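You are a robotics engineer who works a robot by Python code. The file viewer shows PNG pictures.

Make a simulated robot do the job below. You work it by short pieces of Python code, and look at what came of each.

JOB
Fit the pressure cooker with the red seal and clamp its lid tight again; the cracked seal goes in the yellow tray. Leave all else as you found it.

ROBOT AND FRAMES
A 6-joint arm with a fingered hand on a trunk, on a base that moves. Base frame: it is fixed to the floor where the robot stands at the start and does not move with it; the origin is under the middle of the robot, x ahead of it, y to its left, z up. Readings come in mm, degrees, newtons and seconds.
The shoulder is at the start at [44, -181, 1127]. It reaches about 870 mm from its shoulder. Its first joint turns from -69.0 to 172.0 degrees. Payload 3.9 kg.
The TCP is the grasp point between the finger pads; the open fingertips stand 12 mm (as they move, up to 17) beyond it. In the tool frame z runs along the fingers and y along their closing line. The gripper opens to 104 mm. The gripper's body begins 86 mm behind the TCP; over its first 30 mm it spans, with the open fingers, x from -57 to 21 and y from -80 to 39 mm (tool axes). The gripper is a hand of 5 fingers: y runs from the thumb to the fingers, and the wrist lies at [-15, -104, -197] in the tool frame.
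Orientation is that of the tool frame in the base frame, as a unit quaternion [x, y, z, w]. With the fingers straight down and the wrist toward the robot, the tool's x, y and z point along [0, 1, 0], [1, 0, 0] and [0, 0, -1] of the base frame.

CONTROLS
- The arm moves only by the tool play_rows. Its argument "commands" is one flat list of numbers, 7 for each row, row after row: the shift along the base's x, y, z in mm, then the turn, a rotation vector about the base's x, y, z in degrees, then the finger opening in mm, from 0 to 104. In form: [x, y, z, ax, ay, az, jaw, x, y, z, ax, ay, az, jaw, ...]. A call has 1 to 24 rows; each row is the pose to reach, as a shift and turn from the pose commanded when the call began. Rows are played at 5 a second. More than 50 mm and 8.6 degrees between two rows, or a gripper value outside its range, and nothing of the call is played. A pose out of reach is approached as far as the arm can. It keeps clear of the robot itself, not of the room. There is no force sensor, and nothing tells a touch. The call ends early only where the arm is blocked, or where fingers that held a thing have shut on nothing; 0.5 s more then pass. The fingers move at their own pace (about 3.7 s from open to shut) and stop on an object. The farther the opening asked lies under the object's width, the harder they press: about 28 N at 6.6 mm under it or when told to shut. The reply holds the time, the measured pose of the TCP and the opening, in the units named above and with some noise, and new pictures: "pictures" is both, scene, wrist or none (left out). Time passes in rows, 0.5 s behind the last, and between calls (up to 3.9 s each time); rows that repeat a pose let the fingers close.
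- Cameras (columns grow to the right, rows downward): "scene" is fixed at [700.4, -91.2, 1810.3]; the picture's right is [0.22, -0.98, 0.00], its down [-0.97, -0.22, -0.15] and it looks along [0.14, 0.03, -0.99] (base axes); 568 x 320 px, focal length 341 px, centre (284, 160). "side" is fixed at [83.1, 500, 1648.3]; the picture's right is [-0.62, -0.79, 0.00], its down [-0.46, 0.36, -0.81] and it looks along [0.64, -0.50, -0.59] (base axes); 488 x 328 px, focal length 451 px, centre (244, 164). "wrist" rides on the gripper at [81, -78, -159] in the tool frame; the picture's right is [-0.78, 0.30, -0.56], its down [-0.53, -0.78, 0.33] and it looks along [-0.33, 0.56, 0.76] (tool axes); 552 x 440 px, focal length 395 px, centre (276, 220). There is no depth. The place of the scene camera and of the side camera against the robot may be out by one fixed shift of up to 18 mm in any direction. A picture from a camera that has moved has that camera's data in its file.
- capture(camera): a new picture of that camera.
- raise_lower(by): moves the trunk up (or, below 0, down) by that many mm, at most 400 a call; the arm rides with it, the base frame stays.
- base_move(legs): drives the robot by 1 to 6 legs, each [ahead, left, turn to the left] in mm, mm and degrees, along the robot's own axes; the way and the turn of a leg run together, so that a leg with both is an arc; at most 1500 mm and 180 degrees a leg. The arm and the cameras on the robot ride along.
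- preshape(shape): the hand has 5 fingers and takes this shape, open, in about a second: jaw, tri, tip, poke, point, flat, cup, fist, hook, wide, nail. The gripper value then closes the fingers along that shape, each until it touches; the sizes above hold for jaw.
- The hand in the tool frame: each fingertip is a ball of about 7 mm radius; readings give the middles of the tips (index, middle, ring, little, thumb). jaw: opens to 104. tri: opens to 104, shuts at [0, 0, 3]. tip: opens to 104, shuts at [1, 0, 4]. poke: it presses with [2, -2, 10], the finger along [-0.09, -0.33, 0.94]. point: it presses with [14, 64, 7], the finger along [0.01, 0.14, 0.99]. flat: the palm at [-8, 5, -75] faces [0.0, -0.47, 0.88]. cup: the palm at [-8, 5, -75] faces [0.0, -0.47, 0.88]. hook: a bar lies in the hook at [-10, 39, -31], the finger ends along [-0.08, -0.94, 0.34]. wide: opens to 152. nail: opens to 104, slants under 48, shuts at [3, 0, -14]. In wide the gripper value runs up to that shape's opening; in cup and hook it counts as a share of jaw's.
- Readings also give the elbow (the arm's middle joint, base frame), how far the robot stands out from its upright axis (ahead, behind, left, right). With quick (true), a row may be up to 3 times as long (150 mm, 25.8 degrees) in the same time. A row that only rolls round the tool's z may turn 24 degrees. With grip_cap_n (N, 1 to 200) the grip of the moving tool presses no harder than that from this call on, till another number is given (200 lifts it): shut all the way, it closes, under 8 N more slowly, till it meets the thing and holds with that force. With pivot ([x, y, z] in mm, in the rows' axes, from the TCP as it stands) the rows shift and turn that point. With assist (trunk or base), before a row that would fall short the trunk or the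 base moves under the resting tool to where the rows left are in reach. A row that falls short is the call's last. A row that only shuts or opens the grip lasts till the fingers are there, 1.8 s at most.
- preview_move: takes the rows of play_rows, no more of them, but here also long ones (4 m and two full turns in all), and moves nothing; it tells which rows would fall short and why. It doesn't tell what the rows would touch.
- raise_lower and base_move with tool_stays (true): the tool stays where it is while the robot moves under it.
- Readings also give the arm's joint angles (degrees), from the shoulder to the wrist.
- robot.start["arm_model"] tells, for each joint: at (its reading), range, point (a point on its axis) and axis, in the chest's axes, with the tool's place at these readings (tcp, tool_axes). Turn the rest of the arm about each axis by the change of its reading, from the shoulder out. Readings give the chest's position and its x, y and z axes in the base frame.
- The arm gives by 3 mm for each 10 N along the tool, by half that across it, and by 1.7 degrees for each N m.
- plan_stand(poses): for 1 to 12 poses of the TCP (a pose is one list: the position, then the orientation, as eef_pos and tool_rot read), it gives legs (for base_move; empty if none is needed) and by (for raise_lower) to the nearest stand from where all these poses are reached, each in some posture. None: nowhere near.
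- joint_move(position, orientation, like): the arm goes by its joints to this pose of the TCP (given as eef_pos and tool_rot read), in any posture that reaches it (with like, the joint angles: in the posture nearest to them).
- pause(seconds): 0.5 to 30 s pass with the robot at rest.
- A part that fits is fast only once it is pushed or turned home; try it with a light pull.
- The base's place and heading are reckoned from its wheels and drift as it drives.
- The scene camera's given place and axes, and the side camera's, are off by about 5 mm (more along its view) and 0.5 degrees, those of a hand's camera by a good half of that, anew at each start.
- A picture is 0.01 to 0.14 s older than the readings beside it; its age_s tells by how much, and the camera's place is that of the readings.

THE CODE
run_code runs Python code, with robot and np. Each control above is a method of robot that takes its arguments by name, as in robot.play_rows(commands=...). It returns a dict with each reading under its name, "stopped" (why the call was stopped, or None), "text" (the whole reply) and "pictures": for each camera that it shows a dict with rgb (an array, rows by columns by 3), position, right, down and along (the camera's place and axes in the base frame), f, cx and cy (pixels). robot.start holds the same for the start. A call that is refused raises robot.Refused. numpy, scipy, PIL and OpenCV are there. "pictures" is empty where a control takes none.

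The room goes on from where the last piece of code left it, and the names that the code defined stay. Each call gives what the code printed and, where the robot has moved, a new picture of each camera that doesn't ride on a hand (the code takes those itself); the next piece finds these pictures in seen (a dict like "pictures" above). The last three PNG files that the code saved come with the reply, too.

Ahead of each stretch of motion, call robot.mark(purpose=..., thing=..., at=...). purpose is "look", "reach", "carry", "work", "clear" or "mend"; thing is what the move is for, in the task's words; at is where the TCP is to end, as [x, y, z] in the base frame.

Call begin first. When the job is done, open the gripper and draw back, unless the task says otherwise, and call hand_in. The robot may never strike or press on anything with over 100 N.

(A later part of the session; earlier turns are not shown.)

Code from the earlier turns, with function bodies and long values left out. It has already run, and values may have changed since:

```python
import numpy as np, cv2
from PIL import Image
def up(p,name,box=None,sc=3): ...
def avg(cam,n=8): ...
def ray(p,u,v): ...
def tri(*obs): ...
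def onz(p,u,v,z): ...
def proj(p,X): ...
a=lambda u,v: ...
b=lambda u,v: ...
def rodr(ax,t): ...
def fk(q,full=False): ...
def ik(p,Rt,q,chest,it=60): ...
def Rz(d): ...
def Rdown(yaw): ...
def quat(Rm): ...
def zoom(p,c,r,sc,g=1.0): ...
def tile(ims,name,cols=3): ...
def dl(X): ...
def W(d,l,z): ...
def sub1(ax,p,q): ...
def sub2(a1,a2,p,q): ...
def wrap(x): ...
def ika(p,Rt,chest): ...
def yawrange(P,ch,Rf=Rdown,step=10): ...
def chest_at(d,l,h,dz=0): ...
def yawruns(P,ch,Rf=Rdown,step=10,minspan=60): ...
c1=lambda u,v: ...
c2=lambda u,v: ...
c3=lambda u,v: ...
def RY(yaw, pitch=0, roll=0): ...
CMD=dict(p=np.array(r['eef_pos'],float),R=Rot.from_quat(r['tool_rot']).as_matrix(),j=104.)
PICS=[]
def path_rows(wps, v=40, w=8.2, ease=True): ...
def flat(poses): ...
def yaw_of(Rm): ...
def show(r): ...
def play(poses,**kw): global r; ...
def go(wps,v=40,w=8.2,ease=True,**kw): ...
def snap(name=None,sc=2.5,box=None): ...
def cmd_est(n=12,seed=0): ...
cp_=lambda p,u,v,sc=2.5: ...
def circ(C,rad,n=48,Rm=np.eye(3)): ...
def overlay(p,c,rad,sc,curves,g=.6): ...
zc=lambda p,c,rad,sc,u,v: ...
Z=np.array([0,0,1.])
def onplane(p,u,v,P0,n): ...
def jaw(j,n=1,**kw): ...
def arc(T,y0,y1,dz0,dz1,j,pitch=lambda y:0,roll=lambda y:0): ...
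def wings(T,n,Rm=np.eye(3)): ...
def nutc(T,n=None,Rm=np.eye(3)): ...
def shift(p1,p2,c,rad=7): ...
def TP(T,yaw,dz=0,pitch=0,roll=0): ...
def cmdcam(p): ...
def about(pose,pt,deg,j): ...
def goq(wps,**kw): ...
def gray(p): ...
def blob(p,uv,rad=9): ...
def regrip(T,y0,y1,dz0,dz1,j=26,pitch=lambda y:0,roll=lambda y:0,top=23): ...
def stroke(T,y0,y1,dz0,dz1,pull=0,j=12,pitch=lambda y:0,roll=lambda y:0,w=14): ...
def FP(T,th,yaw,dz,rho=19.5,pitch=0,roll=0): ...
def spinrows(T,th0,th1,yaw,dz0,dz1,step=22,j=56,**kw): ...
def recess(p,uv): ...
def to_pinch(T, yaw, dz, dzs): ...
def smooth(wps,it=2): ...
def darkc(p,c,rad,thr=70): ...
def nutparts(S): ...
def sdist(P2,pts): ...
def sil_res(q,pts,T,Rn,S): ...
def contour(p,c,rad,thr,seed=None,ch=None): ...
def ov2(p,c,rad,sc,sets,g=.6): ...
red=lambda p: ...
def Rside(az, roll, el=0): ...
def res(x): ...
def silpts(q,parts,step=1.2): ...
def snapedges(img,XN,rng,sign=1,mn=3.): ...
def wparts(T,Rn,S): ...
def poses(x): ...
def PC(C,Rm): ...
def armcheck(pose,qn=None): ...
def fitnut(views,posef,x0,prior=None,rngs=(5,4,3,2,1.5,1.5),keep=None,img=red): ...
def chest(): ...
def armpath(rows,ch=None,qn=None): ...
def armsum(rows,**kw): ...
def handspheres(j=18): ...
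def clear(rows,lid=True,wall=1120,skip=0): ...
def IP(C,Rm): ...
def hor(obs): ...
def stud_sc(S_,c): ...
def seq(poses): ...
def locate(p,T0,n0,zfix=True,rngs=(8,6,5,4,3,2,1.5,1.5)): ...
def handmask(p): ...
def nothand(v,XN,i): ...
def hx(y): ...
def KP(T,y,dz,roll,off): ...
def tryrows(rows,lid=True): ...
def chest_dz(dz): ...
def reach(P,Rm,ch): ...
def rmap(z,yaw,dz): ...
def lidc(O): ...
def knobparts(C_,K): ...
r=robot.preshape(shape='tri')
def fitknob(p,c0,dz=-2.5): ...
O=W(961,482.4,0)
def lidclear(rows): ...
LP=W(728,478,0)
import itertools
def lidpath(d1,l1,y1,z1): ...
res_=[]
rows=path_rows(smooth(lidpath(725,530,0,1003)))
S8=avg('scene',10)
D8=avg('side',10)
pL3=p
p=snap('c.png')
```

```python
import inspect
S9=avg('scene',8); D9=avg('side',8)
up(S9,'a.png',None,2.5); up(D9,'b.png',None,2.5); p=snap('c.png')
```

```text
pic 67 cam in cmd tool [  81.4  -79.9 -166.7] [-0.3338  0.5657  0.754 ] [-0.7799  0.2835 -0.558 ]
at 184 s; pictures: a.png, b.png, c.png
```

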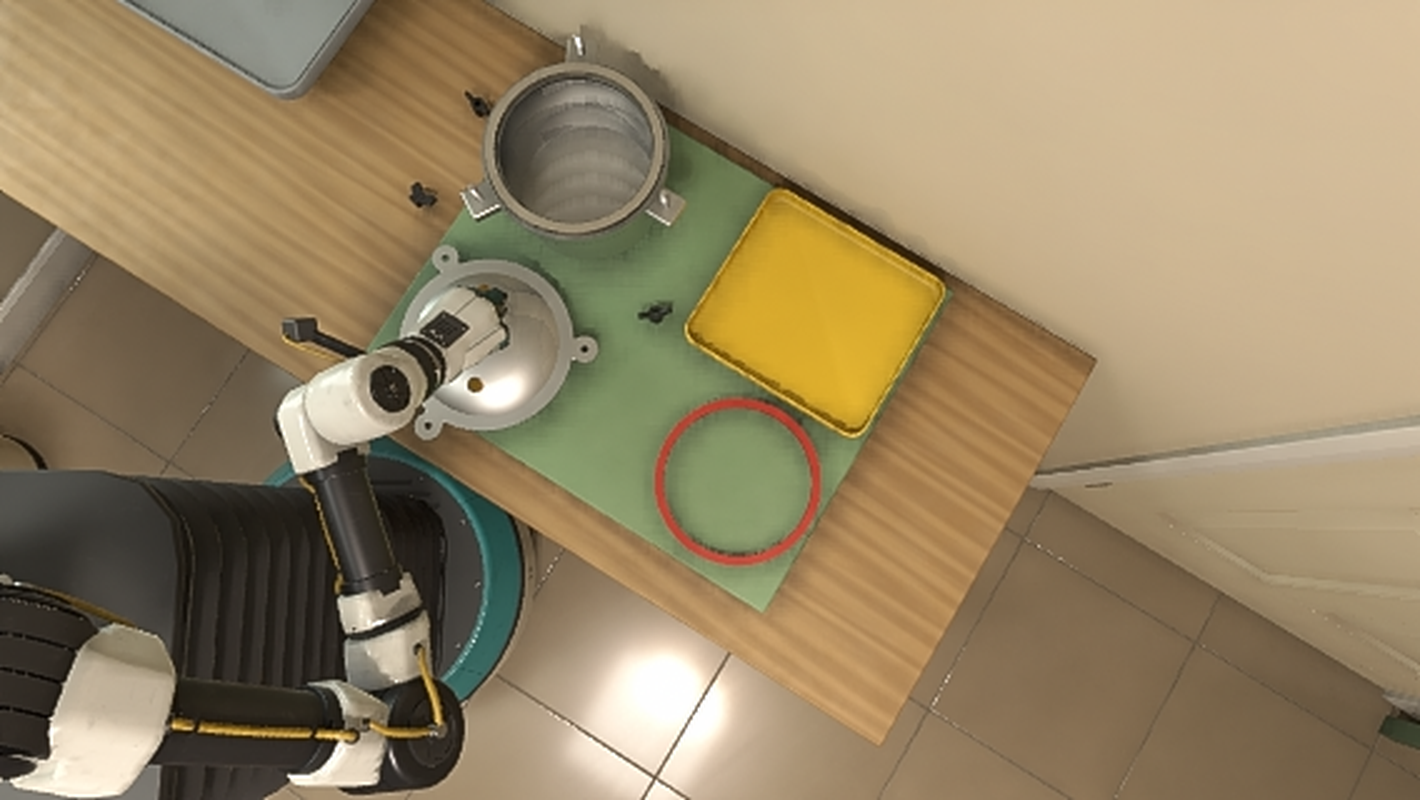

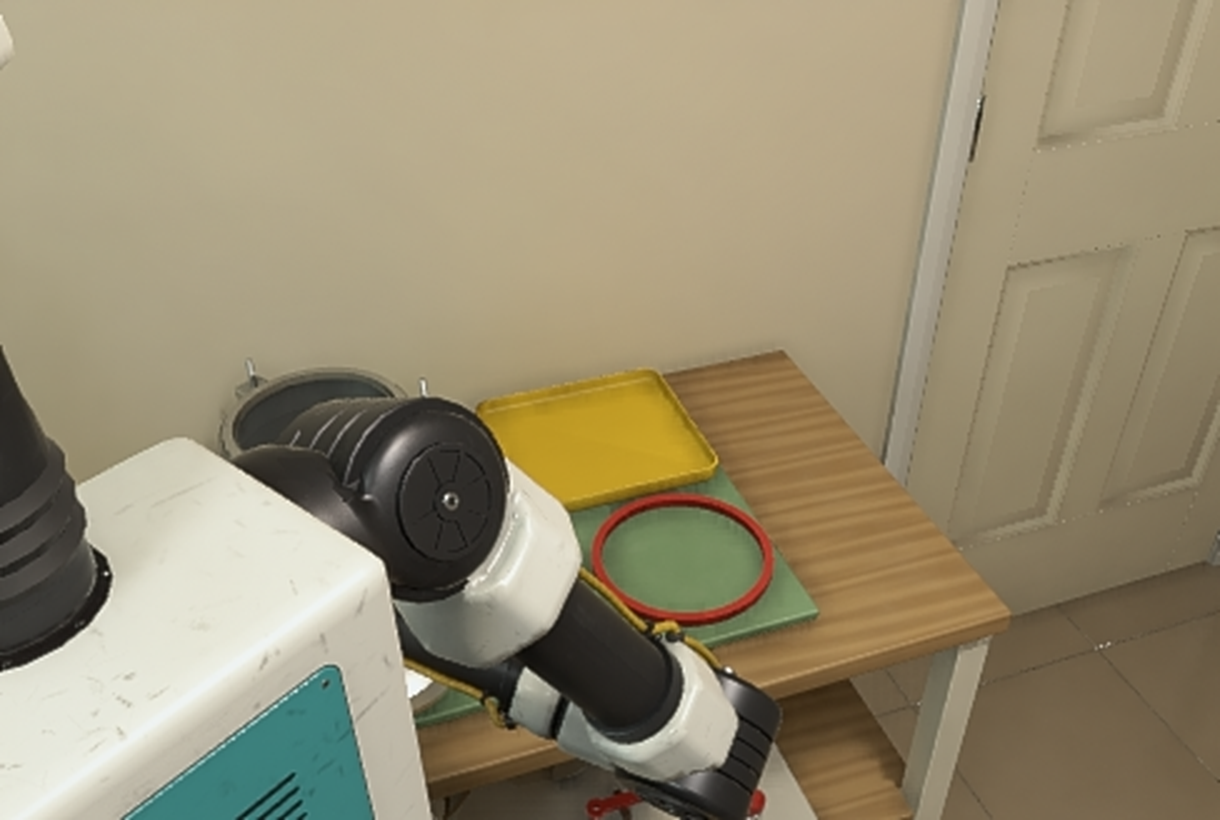

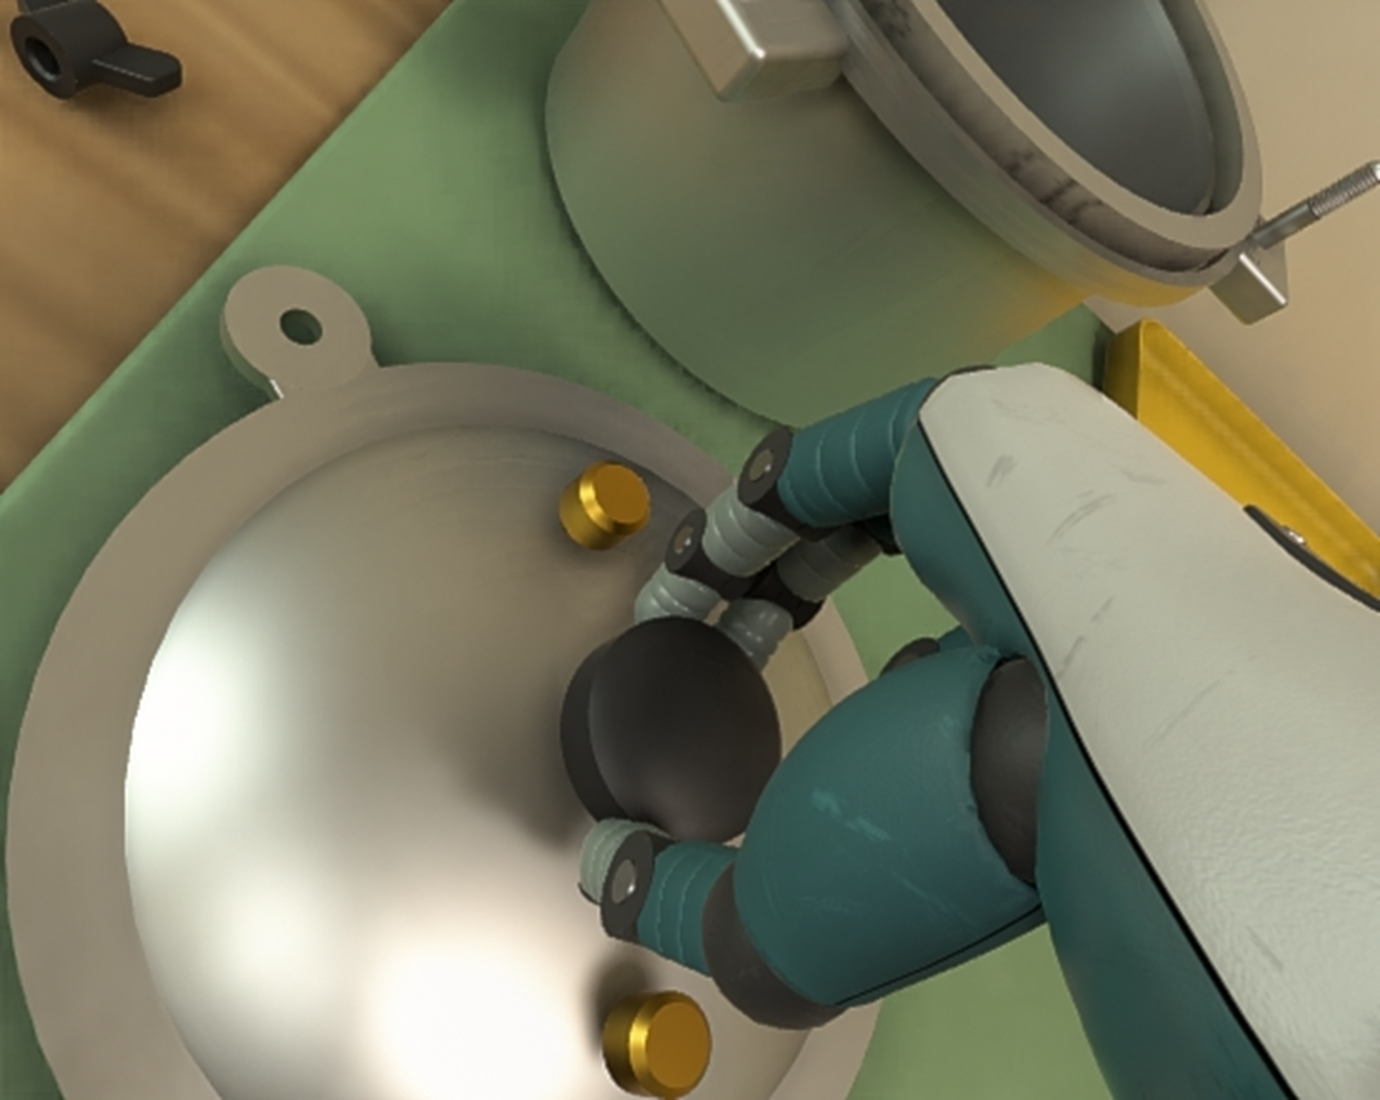

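```python
for i in (64,65,66,67):
    print(i,dl(PICS[i]['position']),dl(PICS[i]['cmd']['p']))
def full(p,curves,name,sc=2.5,g=.8):
    im=np.clip(np.asarray(p['rgb'],float),0,255);im=(255*(im/255)**g).astype(np.uint8)
    im=np.array(Image.fromarray(im).resize((int(im.shape[1]*sc),int(im.shape[0]*sc)),Image.LANCZOS));cols=[(255,0,0),(0,255,255),(255,255,0),(0,255,0),(255,0,255),(0,0,255)]
    for i,cv in enumerate(curves):
        cv=np.atleast_2d(cv);cv=cv[(cv-p['position'])@p['along']>20]
        for q in (proj(p,cv)+.5)*sc-.5:
            if abs(q).max()<1e4: cv2.circle(im,(int(round(q[0]*16)),int(round(q[1]*16))),24,cols[i%6],-1,cv2.LINE_AA,4)
    Image.fromarray(im).save(name)
OC=W(961.8,479.7,0)
cs=[circ(OC+Z*905,99,72),circ(OC+Z*905,88,72),circ(OC+Z*896,106,72),np.array([W(1066.2,536.5,930.7),W(858.3,541.3,929),W(961,361.2,930.8)])]
full(PICS[65],cs,'a.png');full(PICS[66],cs,'b.png');full(PICS[67],cs,'c.png')
```

```text
64 [ 929.2  591.  1145.1] [961.  482.4 987. ]
65 [ 648.9  558.4 1006.1] [728. 478. 848.]
66 [648.1 559.4 998.7] [728. 478. 832.]
67 [648.1 559.4 998.7] [728. 478. 832.]
at 184 s; pictures: a.png, b.png, c.png
```

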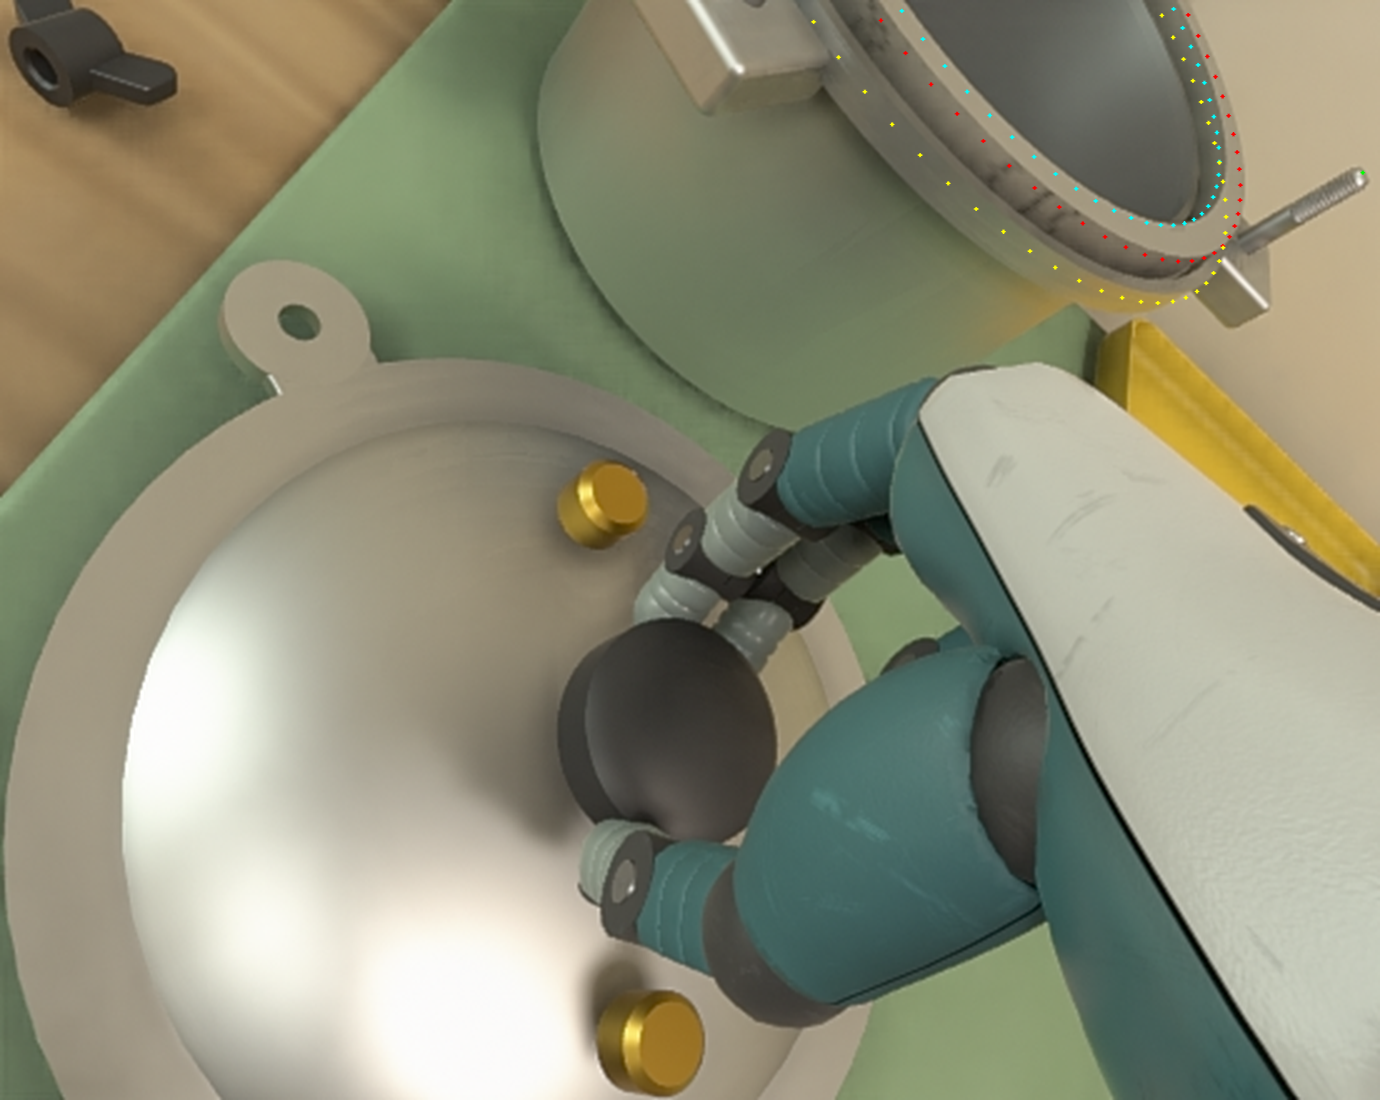

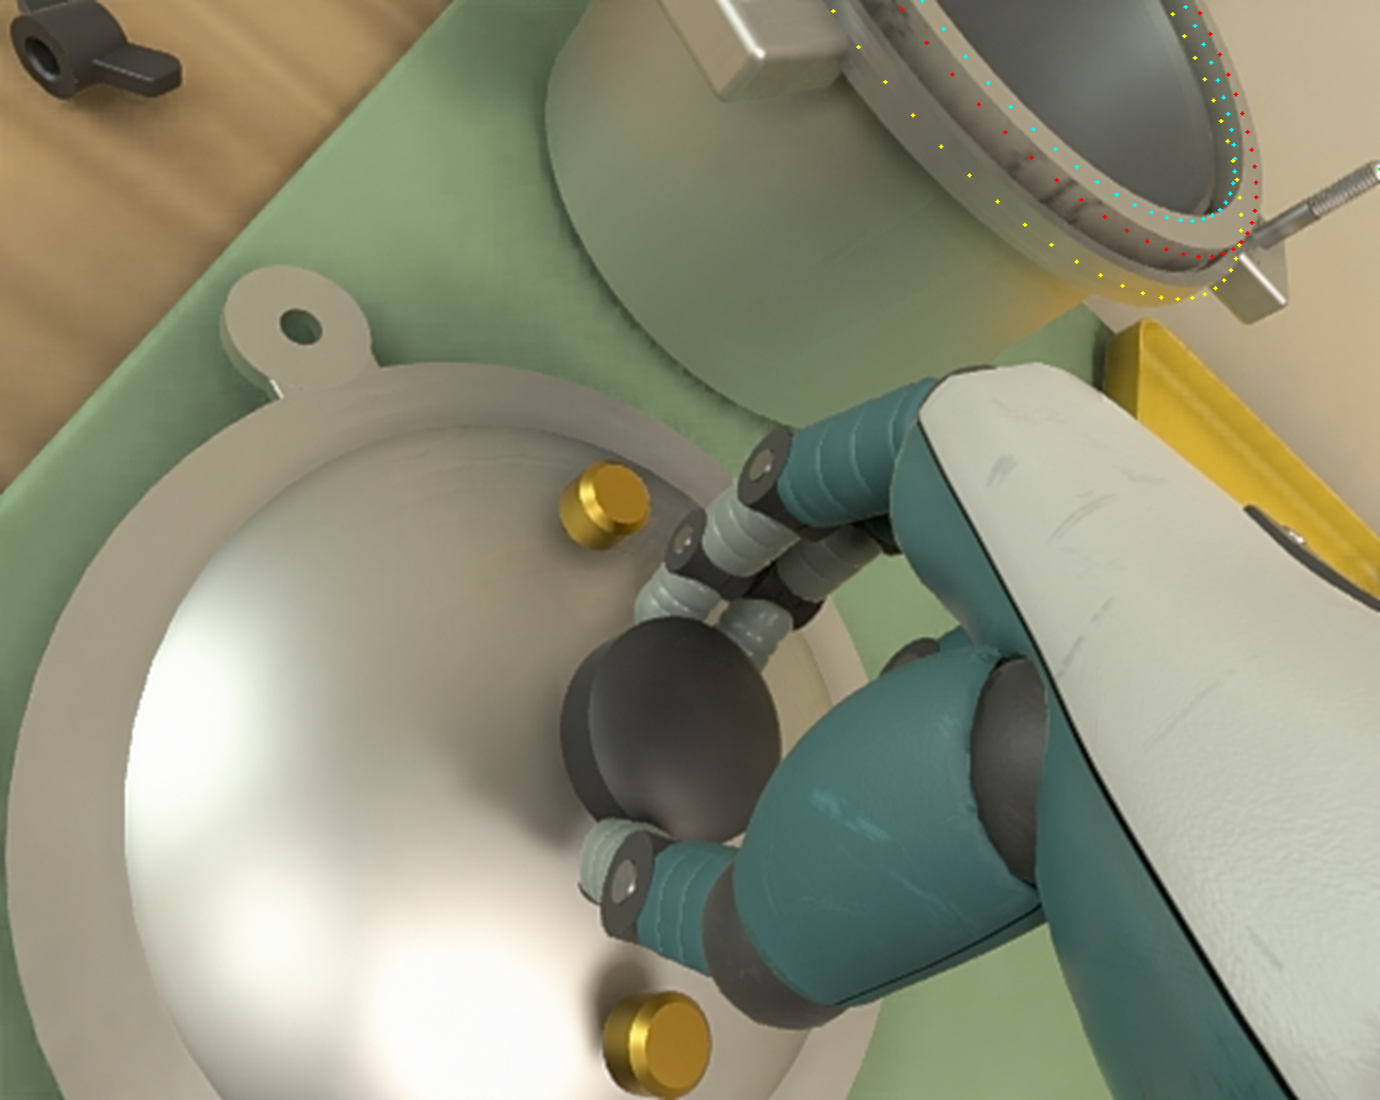

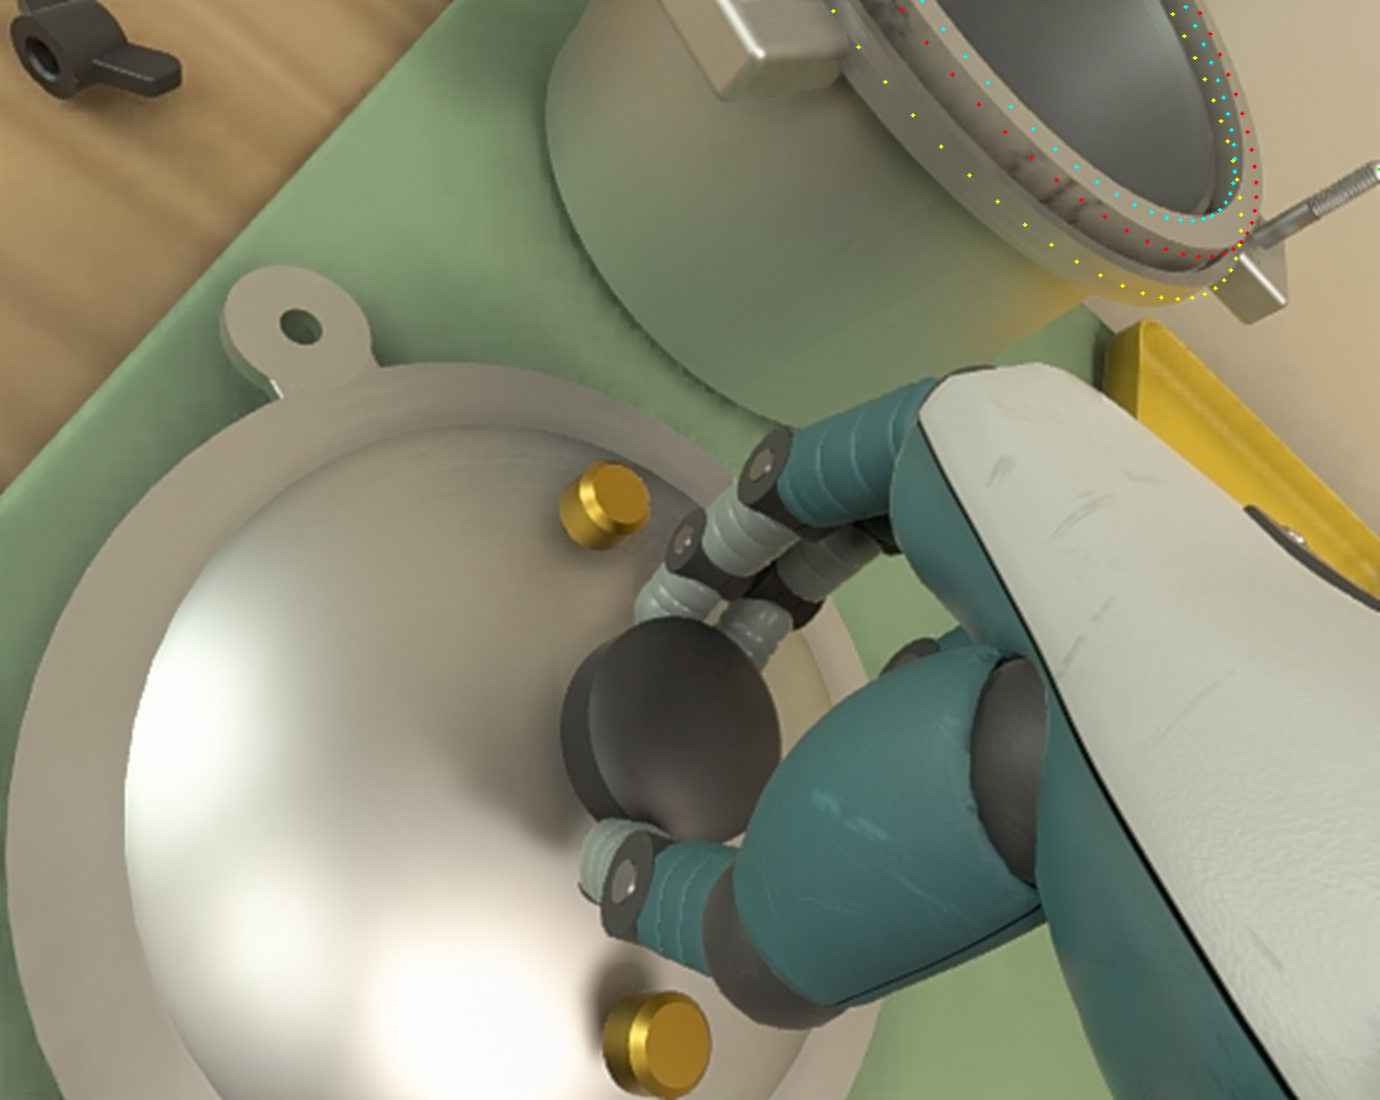

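```python
p=avg('wrist',10)
zoom(p,(480,70),70,9,.8).save('a.png');zoom(PICS[65],(470,70),70,9,.8).save('b.png')
tile([zoom(S9,(230,60),50,7,.8),zoom(S9,(295,192),50,7,.8),zoom(D9,(273,223),50,7,.8),zoom(D9,(128,165),50,7,.8)],'c.png',2)
```

```text
at 184 s; pictures: a.png, b.png, c.png
```

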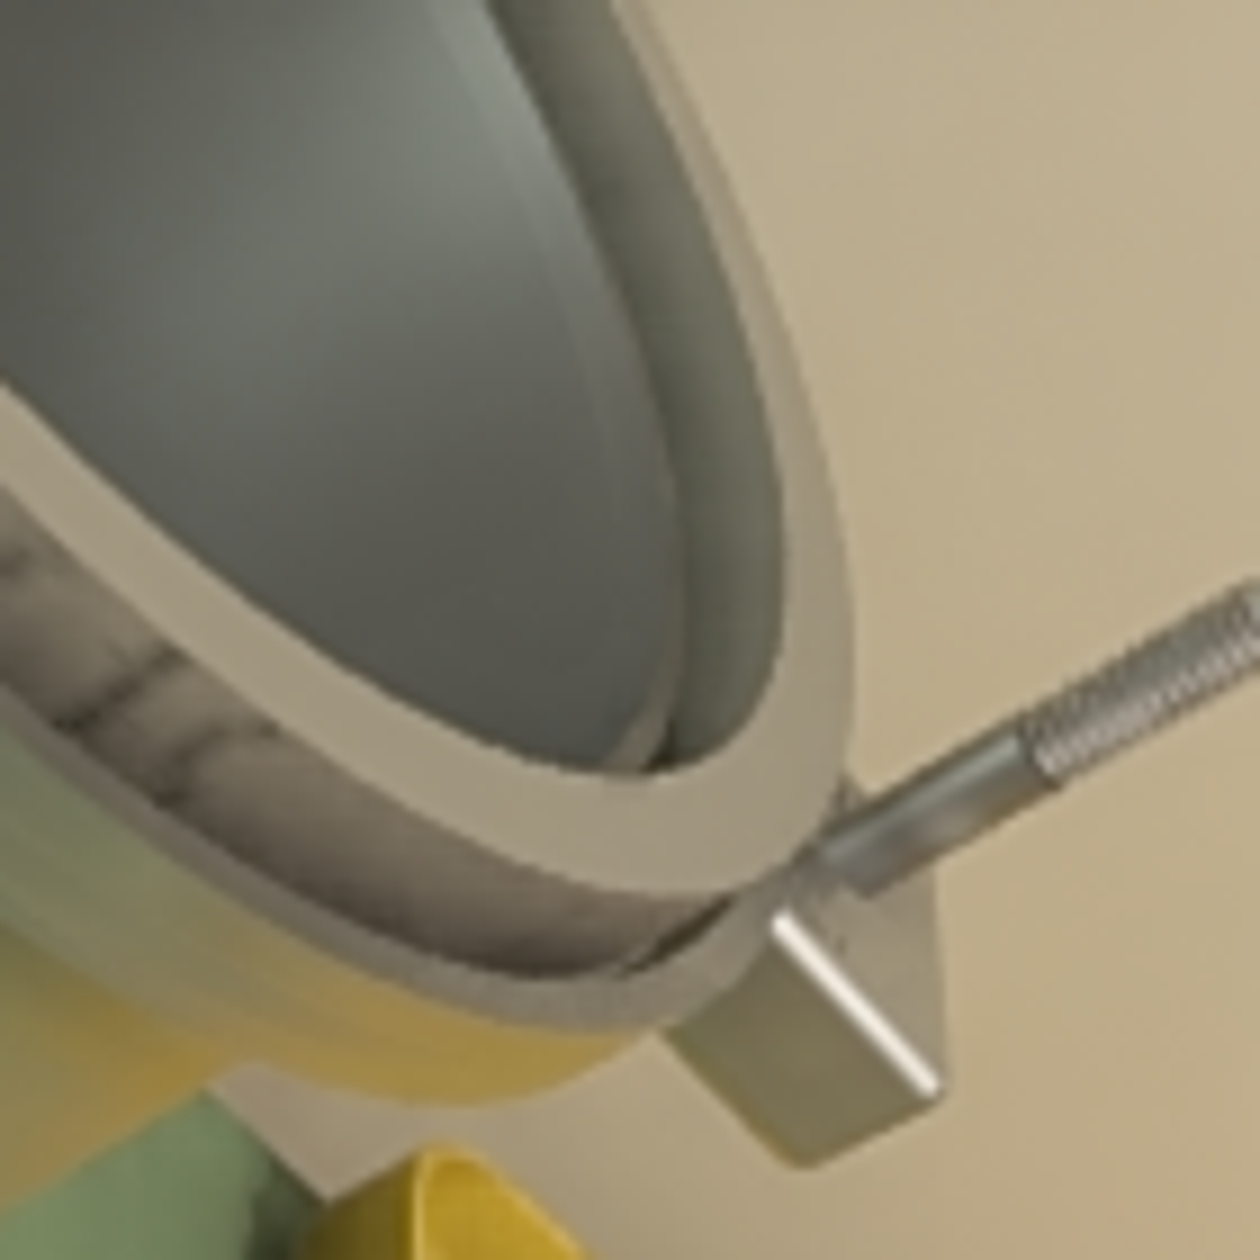

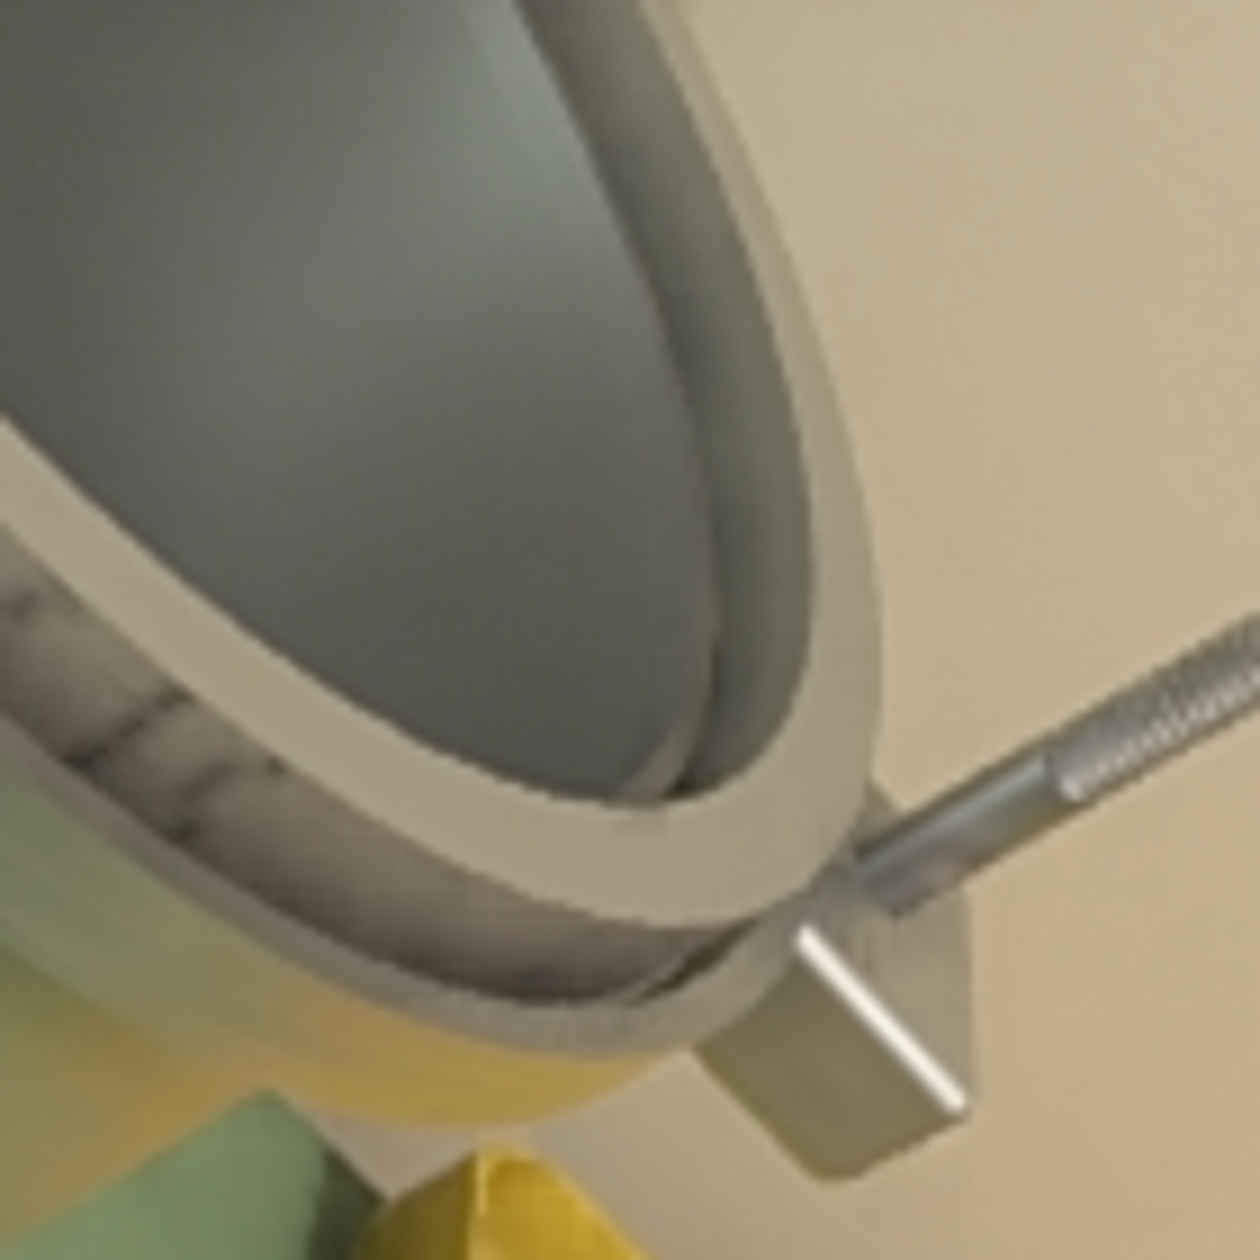

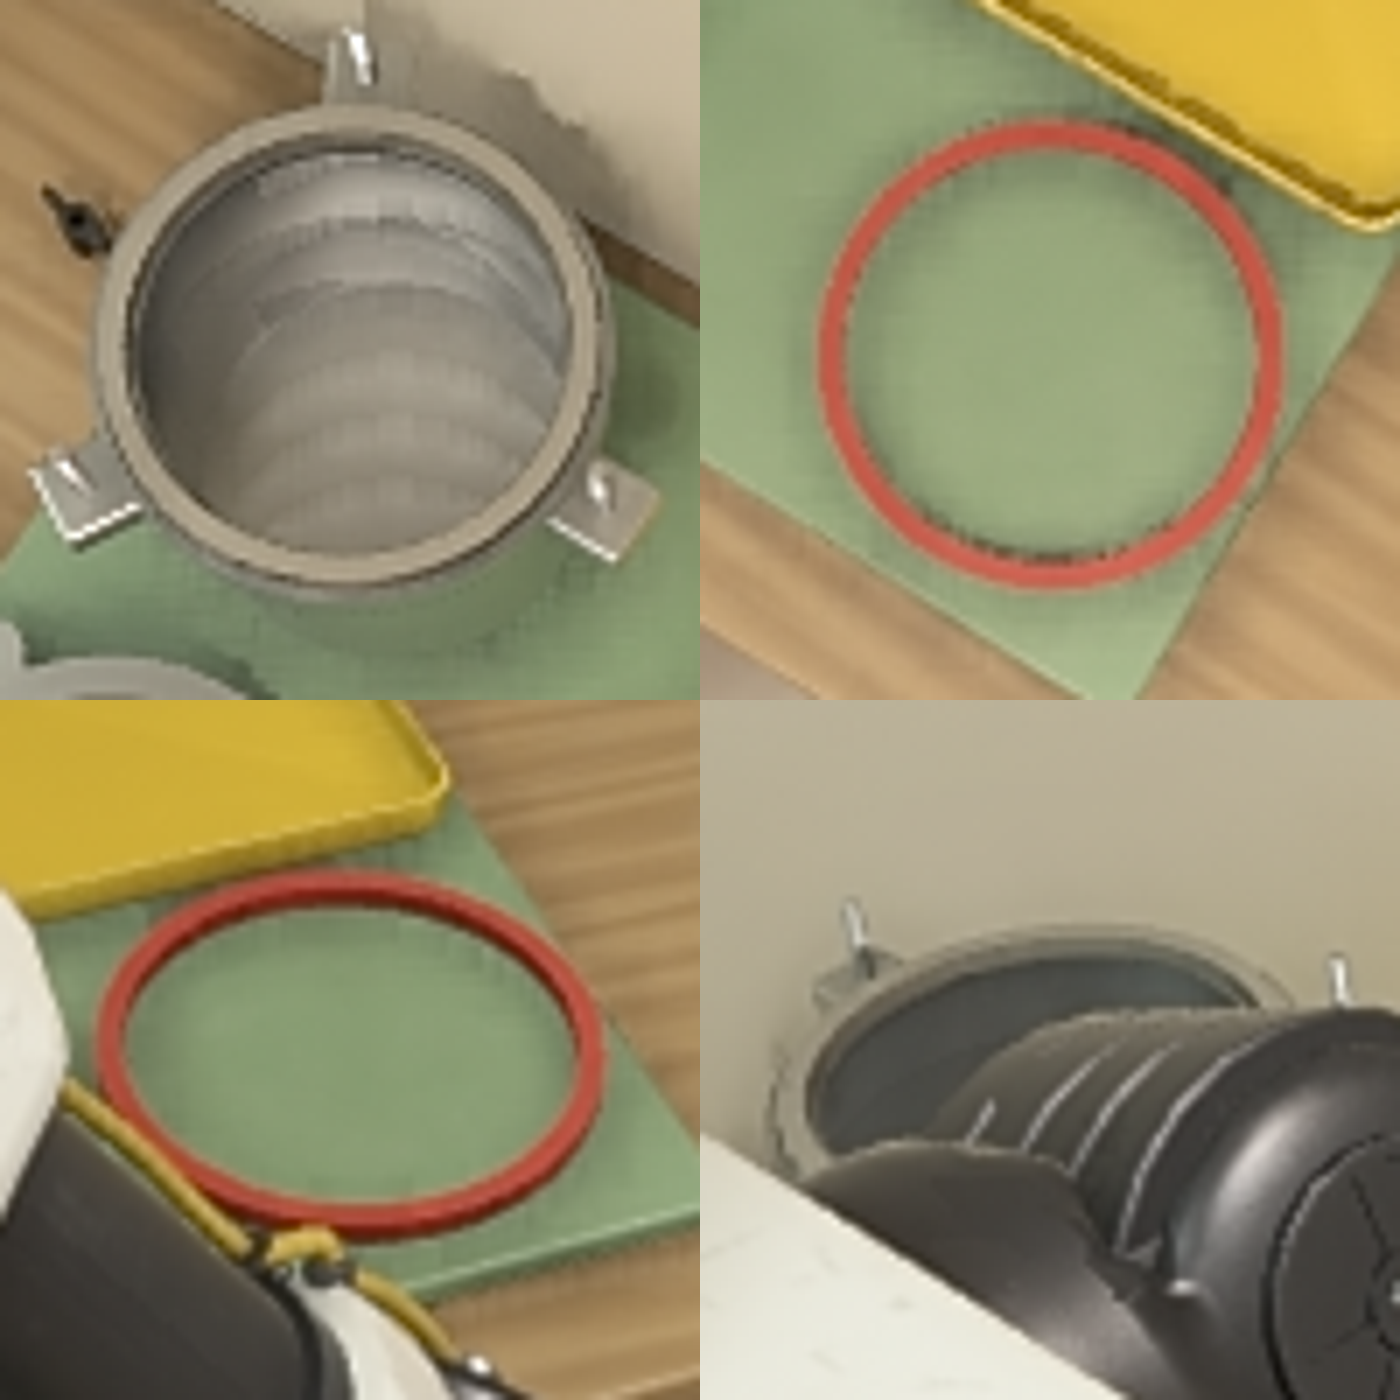

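```python
from scipy.optimize import least_squares
E=dict(so=[(0,480),(190,660),(280,735),(450,837),(650,892),(780,868),(840,775),(856,650),(830,450),(760,235),(645,0)],
si=[(0,375),(200,555),(400,695),(620,773),(740,740),(785,580),(760,350),(690,150),(615,0)],
ro=[(0,715),(200,890),(400,1000),(580,1032),(700,1005),(770,930)],
go=[(0,680),(170,822),(350,935),(530,978),(640,970),(720,920)],
gi=[(660,760),(680,680),(685,550),(650,370),(575,170),(490,0)],ri=[(610,765),(650,700)])
UV={k:[zc(p,(480,70),70,9,u,v)[1:] for u,v in E[k]] for k in E}
UV['so']+=[cp_(p,905,0)[1:],cp_(p,965,82)[1:]];UV['si']+=[cp_(p,937,0)[1:],cp_(p,995,78)[1:]]
def res(x):
    C=W(961.8,x[0],0);out=[]
    for i,k in enumerate(UV):
        z=x[1] if k[0]=='s' else x[2]
        uv=proj(p,circ(C+Z*z,x[3+i],2000))
        for q in UV[k]:
            X=onz(p,*q,z);s=np.sign(np.linalg.norm((X-C)[:2])-x[3+i]);out.append(s*np.linalg.norm(uv-q,axis=1).min())
    return np.array(out)
s=least_squares(res,[480,907,896,99,88,106,101,87,84],diff_step=1e-4);print(s.x.round(1),np.abs(s.fun).max(),s.fun.std())
x=s.x;C=W(961.8,x[0],0)
overlay(p,(480,70),70,9,[circ(C+Z*(x[1] if k[0]=='s' else x[2]),x[3+i],120) for i,k in enumerate(UV)],.8).save('a.png')
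```

```text
[481.9 908.  899.7 100.5  89.9 106.2 102.   89.3  86.5] 2.4948471046767353 0.7321066848030392
at 184 s; pictures: a.png
```

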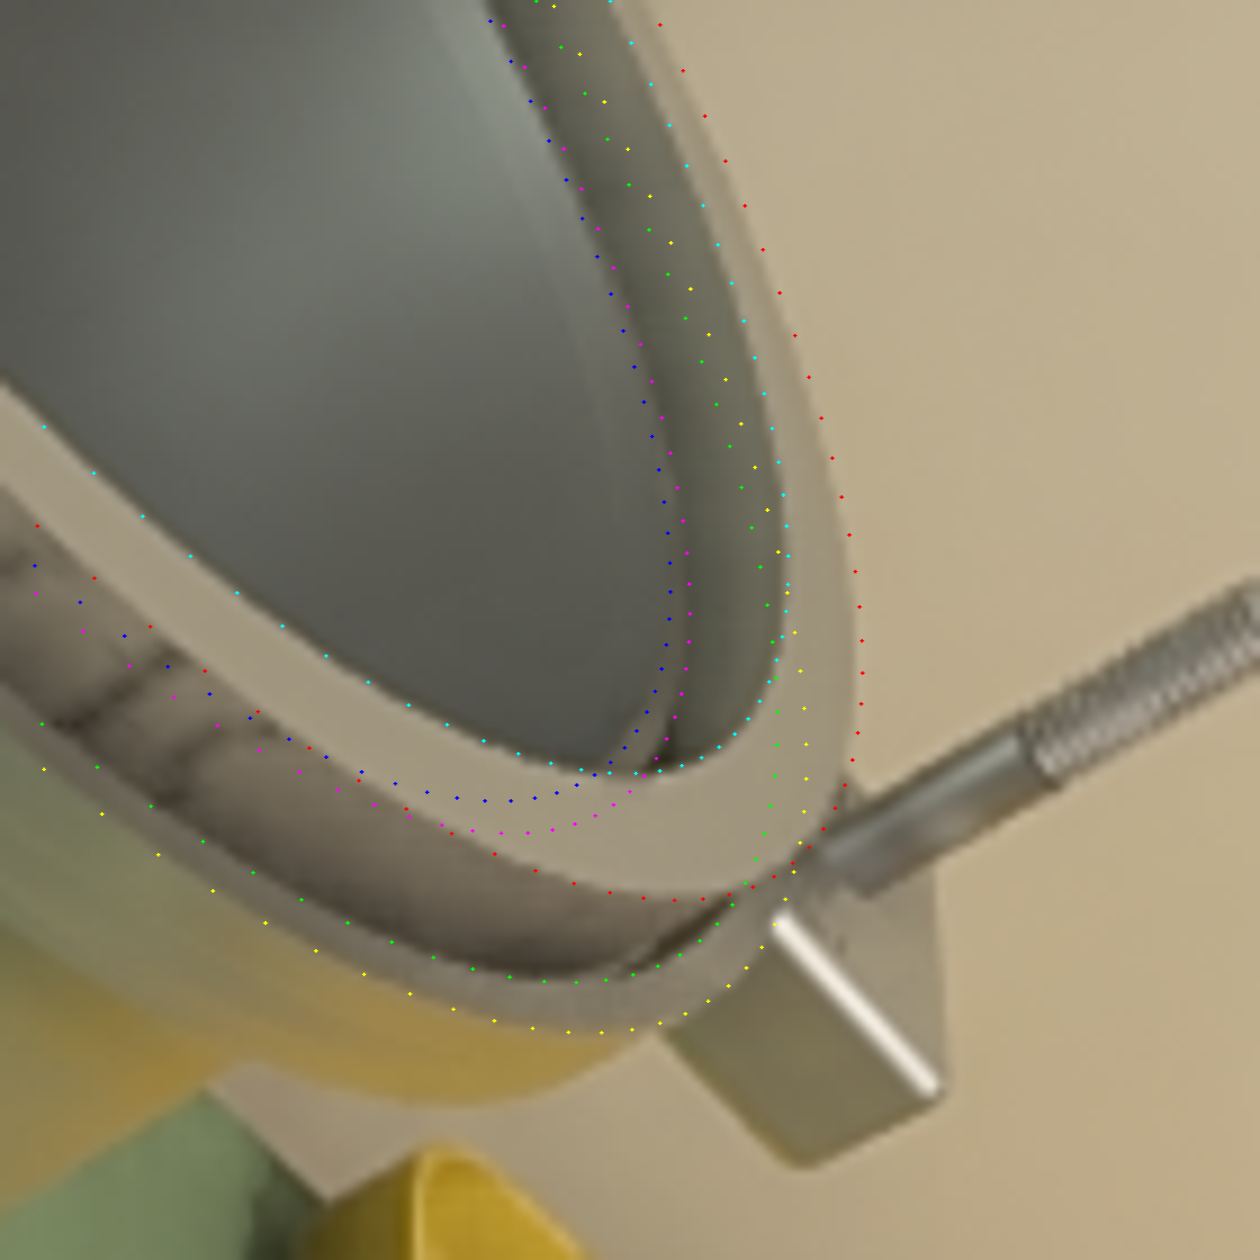

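```python
OC=W(961.8,480.5,0);RS=94.6
def hy(y):return W(np.cos(np.radians(y)),np.sin(np.radians(y)),0)
def SP(C,yaw,z,pitch=4,roll=0):
    # ring centre C (xy), pinch centre (between the ball middles) at height z
    Rm=RY(yaw,pitch,roll);c=np.array([C[0],C[1],z])-hy(yaw)*RS
    return c-Rm@np.array([0,0,3.2]),Rm
for yw in(-60,-70,-80):
    wp=[(LP+Z*880,RY(0),56,25),(W(745,520,950),RY(-15),40),(W(870,570,975),RY(yw+15,2),26),(*SP(OC,yw,950),26,25),(*SP(OC,yw,932),26,20)]
    c0=dict(CMD);CMD['p']=LP+Z*841
    rows=path_rows(smooth(wp));CMD.update(c0)
    tryrows(rows,False)
    TRC=W(965,150,0)
    q=armpath(rows)[-1][0]
    for nm,ps in(('lift',SP(OC,yw,965)),('mid',SP(W(975,330,0),yw,965)),('mid2',SP(W(975,220,0),yw,950)),('above',SP(TRC,yw,880)),('tray',SP(TRC,yw,785))):
        o=armpath([(*ps,0)],qn=q)[0];q=o[0];print('   ',nm,q.round(),round(o[1],1))
print([j['range'] for j in robot.start['arm_model']['joints']] if 'joints' in robot.start['arm_model'] else robot.start['arm_model'])
```

```text
12 {'pot': (23, 0), 'wall': (155, 27), 'floor': (69, 0), 'lugs': (33, 5)} maxerr 0.0 q [37, 5, 0, 73, -38, -104, 77] elbow [ 574.  558. 1014.] fore [ 832.  703. 1085.] wrist [ 842.  657. 1125.] minq5 76 dq [11. 10.  0.  9. 10. 13.  7.] q2max 33.0 every row is in reach
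fingertips at the last pose, as now be
    lift [  40.    5.    0.   75.  -39. -108.   74.] 0.0
    mid [  29.   27.    0.   86.  -17. -108.   73.] 0.0
    mid2 [  16.   46.    0.   88.    4. -101.   81.] 0.0
    above [  3.  53.   0.  82.  12. -85.  88.] 0.0
    tray [  9.  41.   0.  65.  -0. -71.  86.] 0.0
13 {'pot': (23, 0), 'wall': (119, 27), 'floor': (69, 0), 'lugs': (44, 0)} maxerr 0.0 q [44, 4, 0, 60, -39, -106, 88] elbow [ 597.  575. 1042.] fore [ 861.  720. 1084.] wrist [ 875.  675. 1125.] minq5 77 dq [11. 11.  0. 10. 10. 14.  8.] q2max 32.0 every row is in reach
fingertips at the last pose, as now be
    lift [  46.    5.    0.   63.  -40. -109.   84.] 0.0
    mid [  37.   24.    0.   74.  -23. -109.   79.] 0.0
    mid2 [  27.   39.    0.   77.   -6. -103.   82.] 0.0
    above [ 16.  45.   0.  72.   2. -90.  88.] 0.0
    tray [ 20.  37.   0.  53.  -6. -74.  90.] 0.0
15 {'pot': (23, 0), 'wall': (83, 27), 'floor': (69, 0), 'lugs': (43, 0)} maxerr 0.0 q [53, 5, 0, 45, -38, -107, 100] elbow [ 622.  590. 1081.] fore [ 892.  731. 1085.] wrist [ 910.  687. 1125.] minq5 76 dq [11. 10.  0. 11. 10. 13.  8.] q2max 33.0 every row is in reach
fingertips at the last pose, as now be
    lift [  54.    5.    0.   48.  -39. -110.   96.] 0.0
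    mid [  45.   22.    0.   61.  -27. -109.   87.] 0.0
    mid2 [  37.   35.    0.   64.  -14. -104.   86.] 0.0
    above [ 28.  40.   0.  58.  -6. -92.  90.] 0.0
    tray [ 34.  34.   0.  34. -14. -73.  95.] 0.0
{'at': [44.94, 32.91, 0.0, 102.72, 33.51, -101.19, 6.88], 'range': [[-66.0, 170.0], [-23.0, 147.0], [0.0, 0.0], [2.0, 144.0], [-164.0, 164.0], [-115.0, 115.0], [-172.0, 172.0]], 'point': [[37.5, -108.0, 1.2], [37.5, -177.7, 1.4], [96.5, -231.8, -57.3], [255.2, -358.1, -173.1], [331.3, -362.1, -106.1], [451.6, -398.3, 68.5], [490.2, -398.5, 29.3]], 'axis': [[-0.0004, -1.0, 0.0032], [-0.7064, -0.002, -0.7078], [0.0, 0.0, 0.0], [-0.3849, -0.8382, 0.3864], [0.5583, 0.122, 0.8206], [0.0848, -0.9923, 0.0898], [0.7013, -0.0046, -0.7129]], 'slides': [False, False, False, False, False, False, False], 'tcp': [581.0, -384.4, -113.4], 'tool_axes': [[0.0006, 1.0, -0.0059], [0.9914, 0.0002, 0.131], [0.131, -0.0059, -0.9914]]}
at 184 s; pictures: scene, side
```

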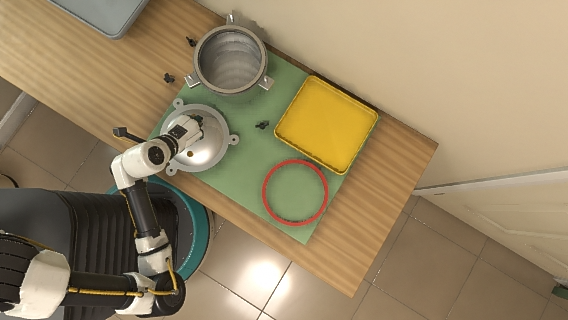

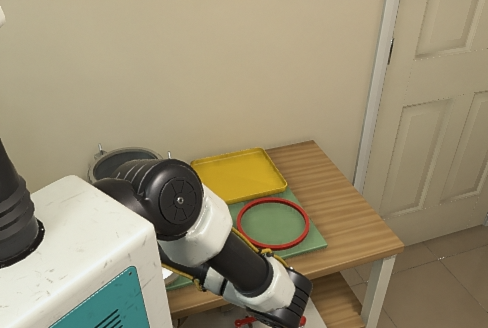

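```python
robot.mark(purpose='clear',thing='lid',at=(LP+Z*880).tolist())
play([(LP+Z*840,RY(0),0),(LP+Z*841,RY(0),56),(LP+Z*841,RY(0),56)])
print(r['fingertips'])
pLM=snap('c.png');SLM=avg('scene',6)
```

```text
t 185.1 stopped None cmd [728. 478. 841.] yaw 0.0 err [-1.2  0.7 -0.8] [ 0.1 -0.5 -0.3] open 57.4
   q [-24.1, 28.5, 0.0, 128.8, -2.6, -74.8, 50.8] elbow [375.3 283.4 988.7] trunk [-366.0, 91.0] tips [8.6, 36.0, 3.7] [0.2, -37.2, 2.6]
[[8.6, 36.0, 3.7], [-9.0, 37.0, 3.4], [-24.6, -5.6, -58.8], [-35.6, -7.8, -65.4], [0.2, -37.2, 2.6]]
pic 68 cam in cmd tool [  81.2  -79.2 -158.2] [-0.3352  0.5583  0.7589] [-0.7799  0.2875 -0.556 ]
at 185 s; pictures: scene, side, c.png
```

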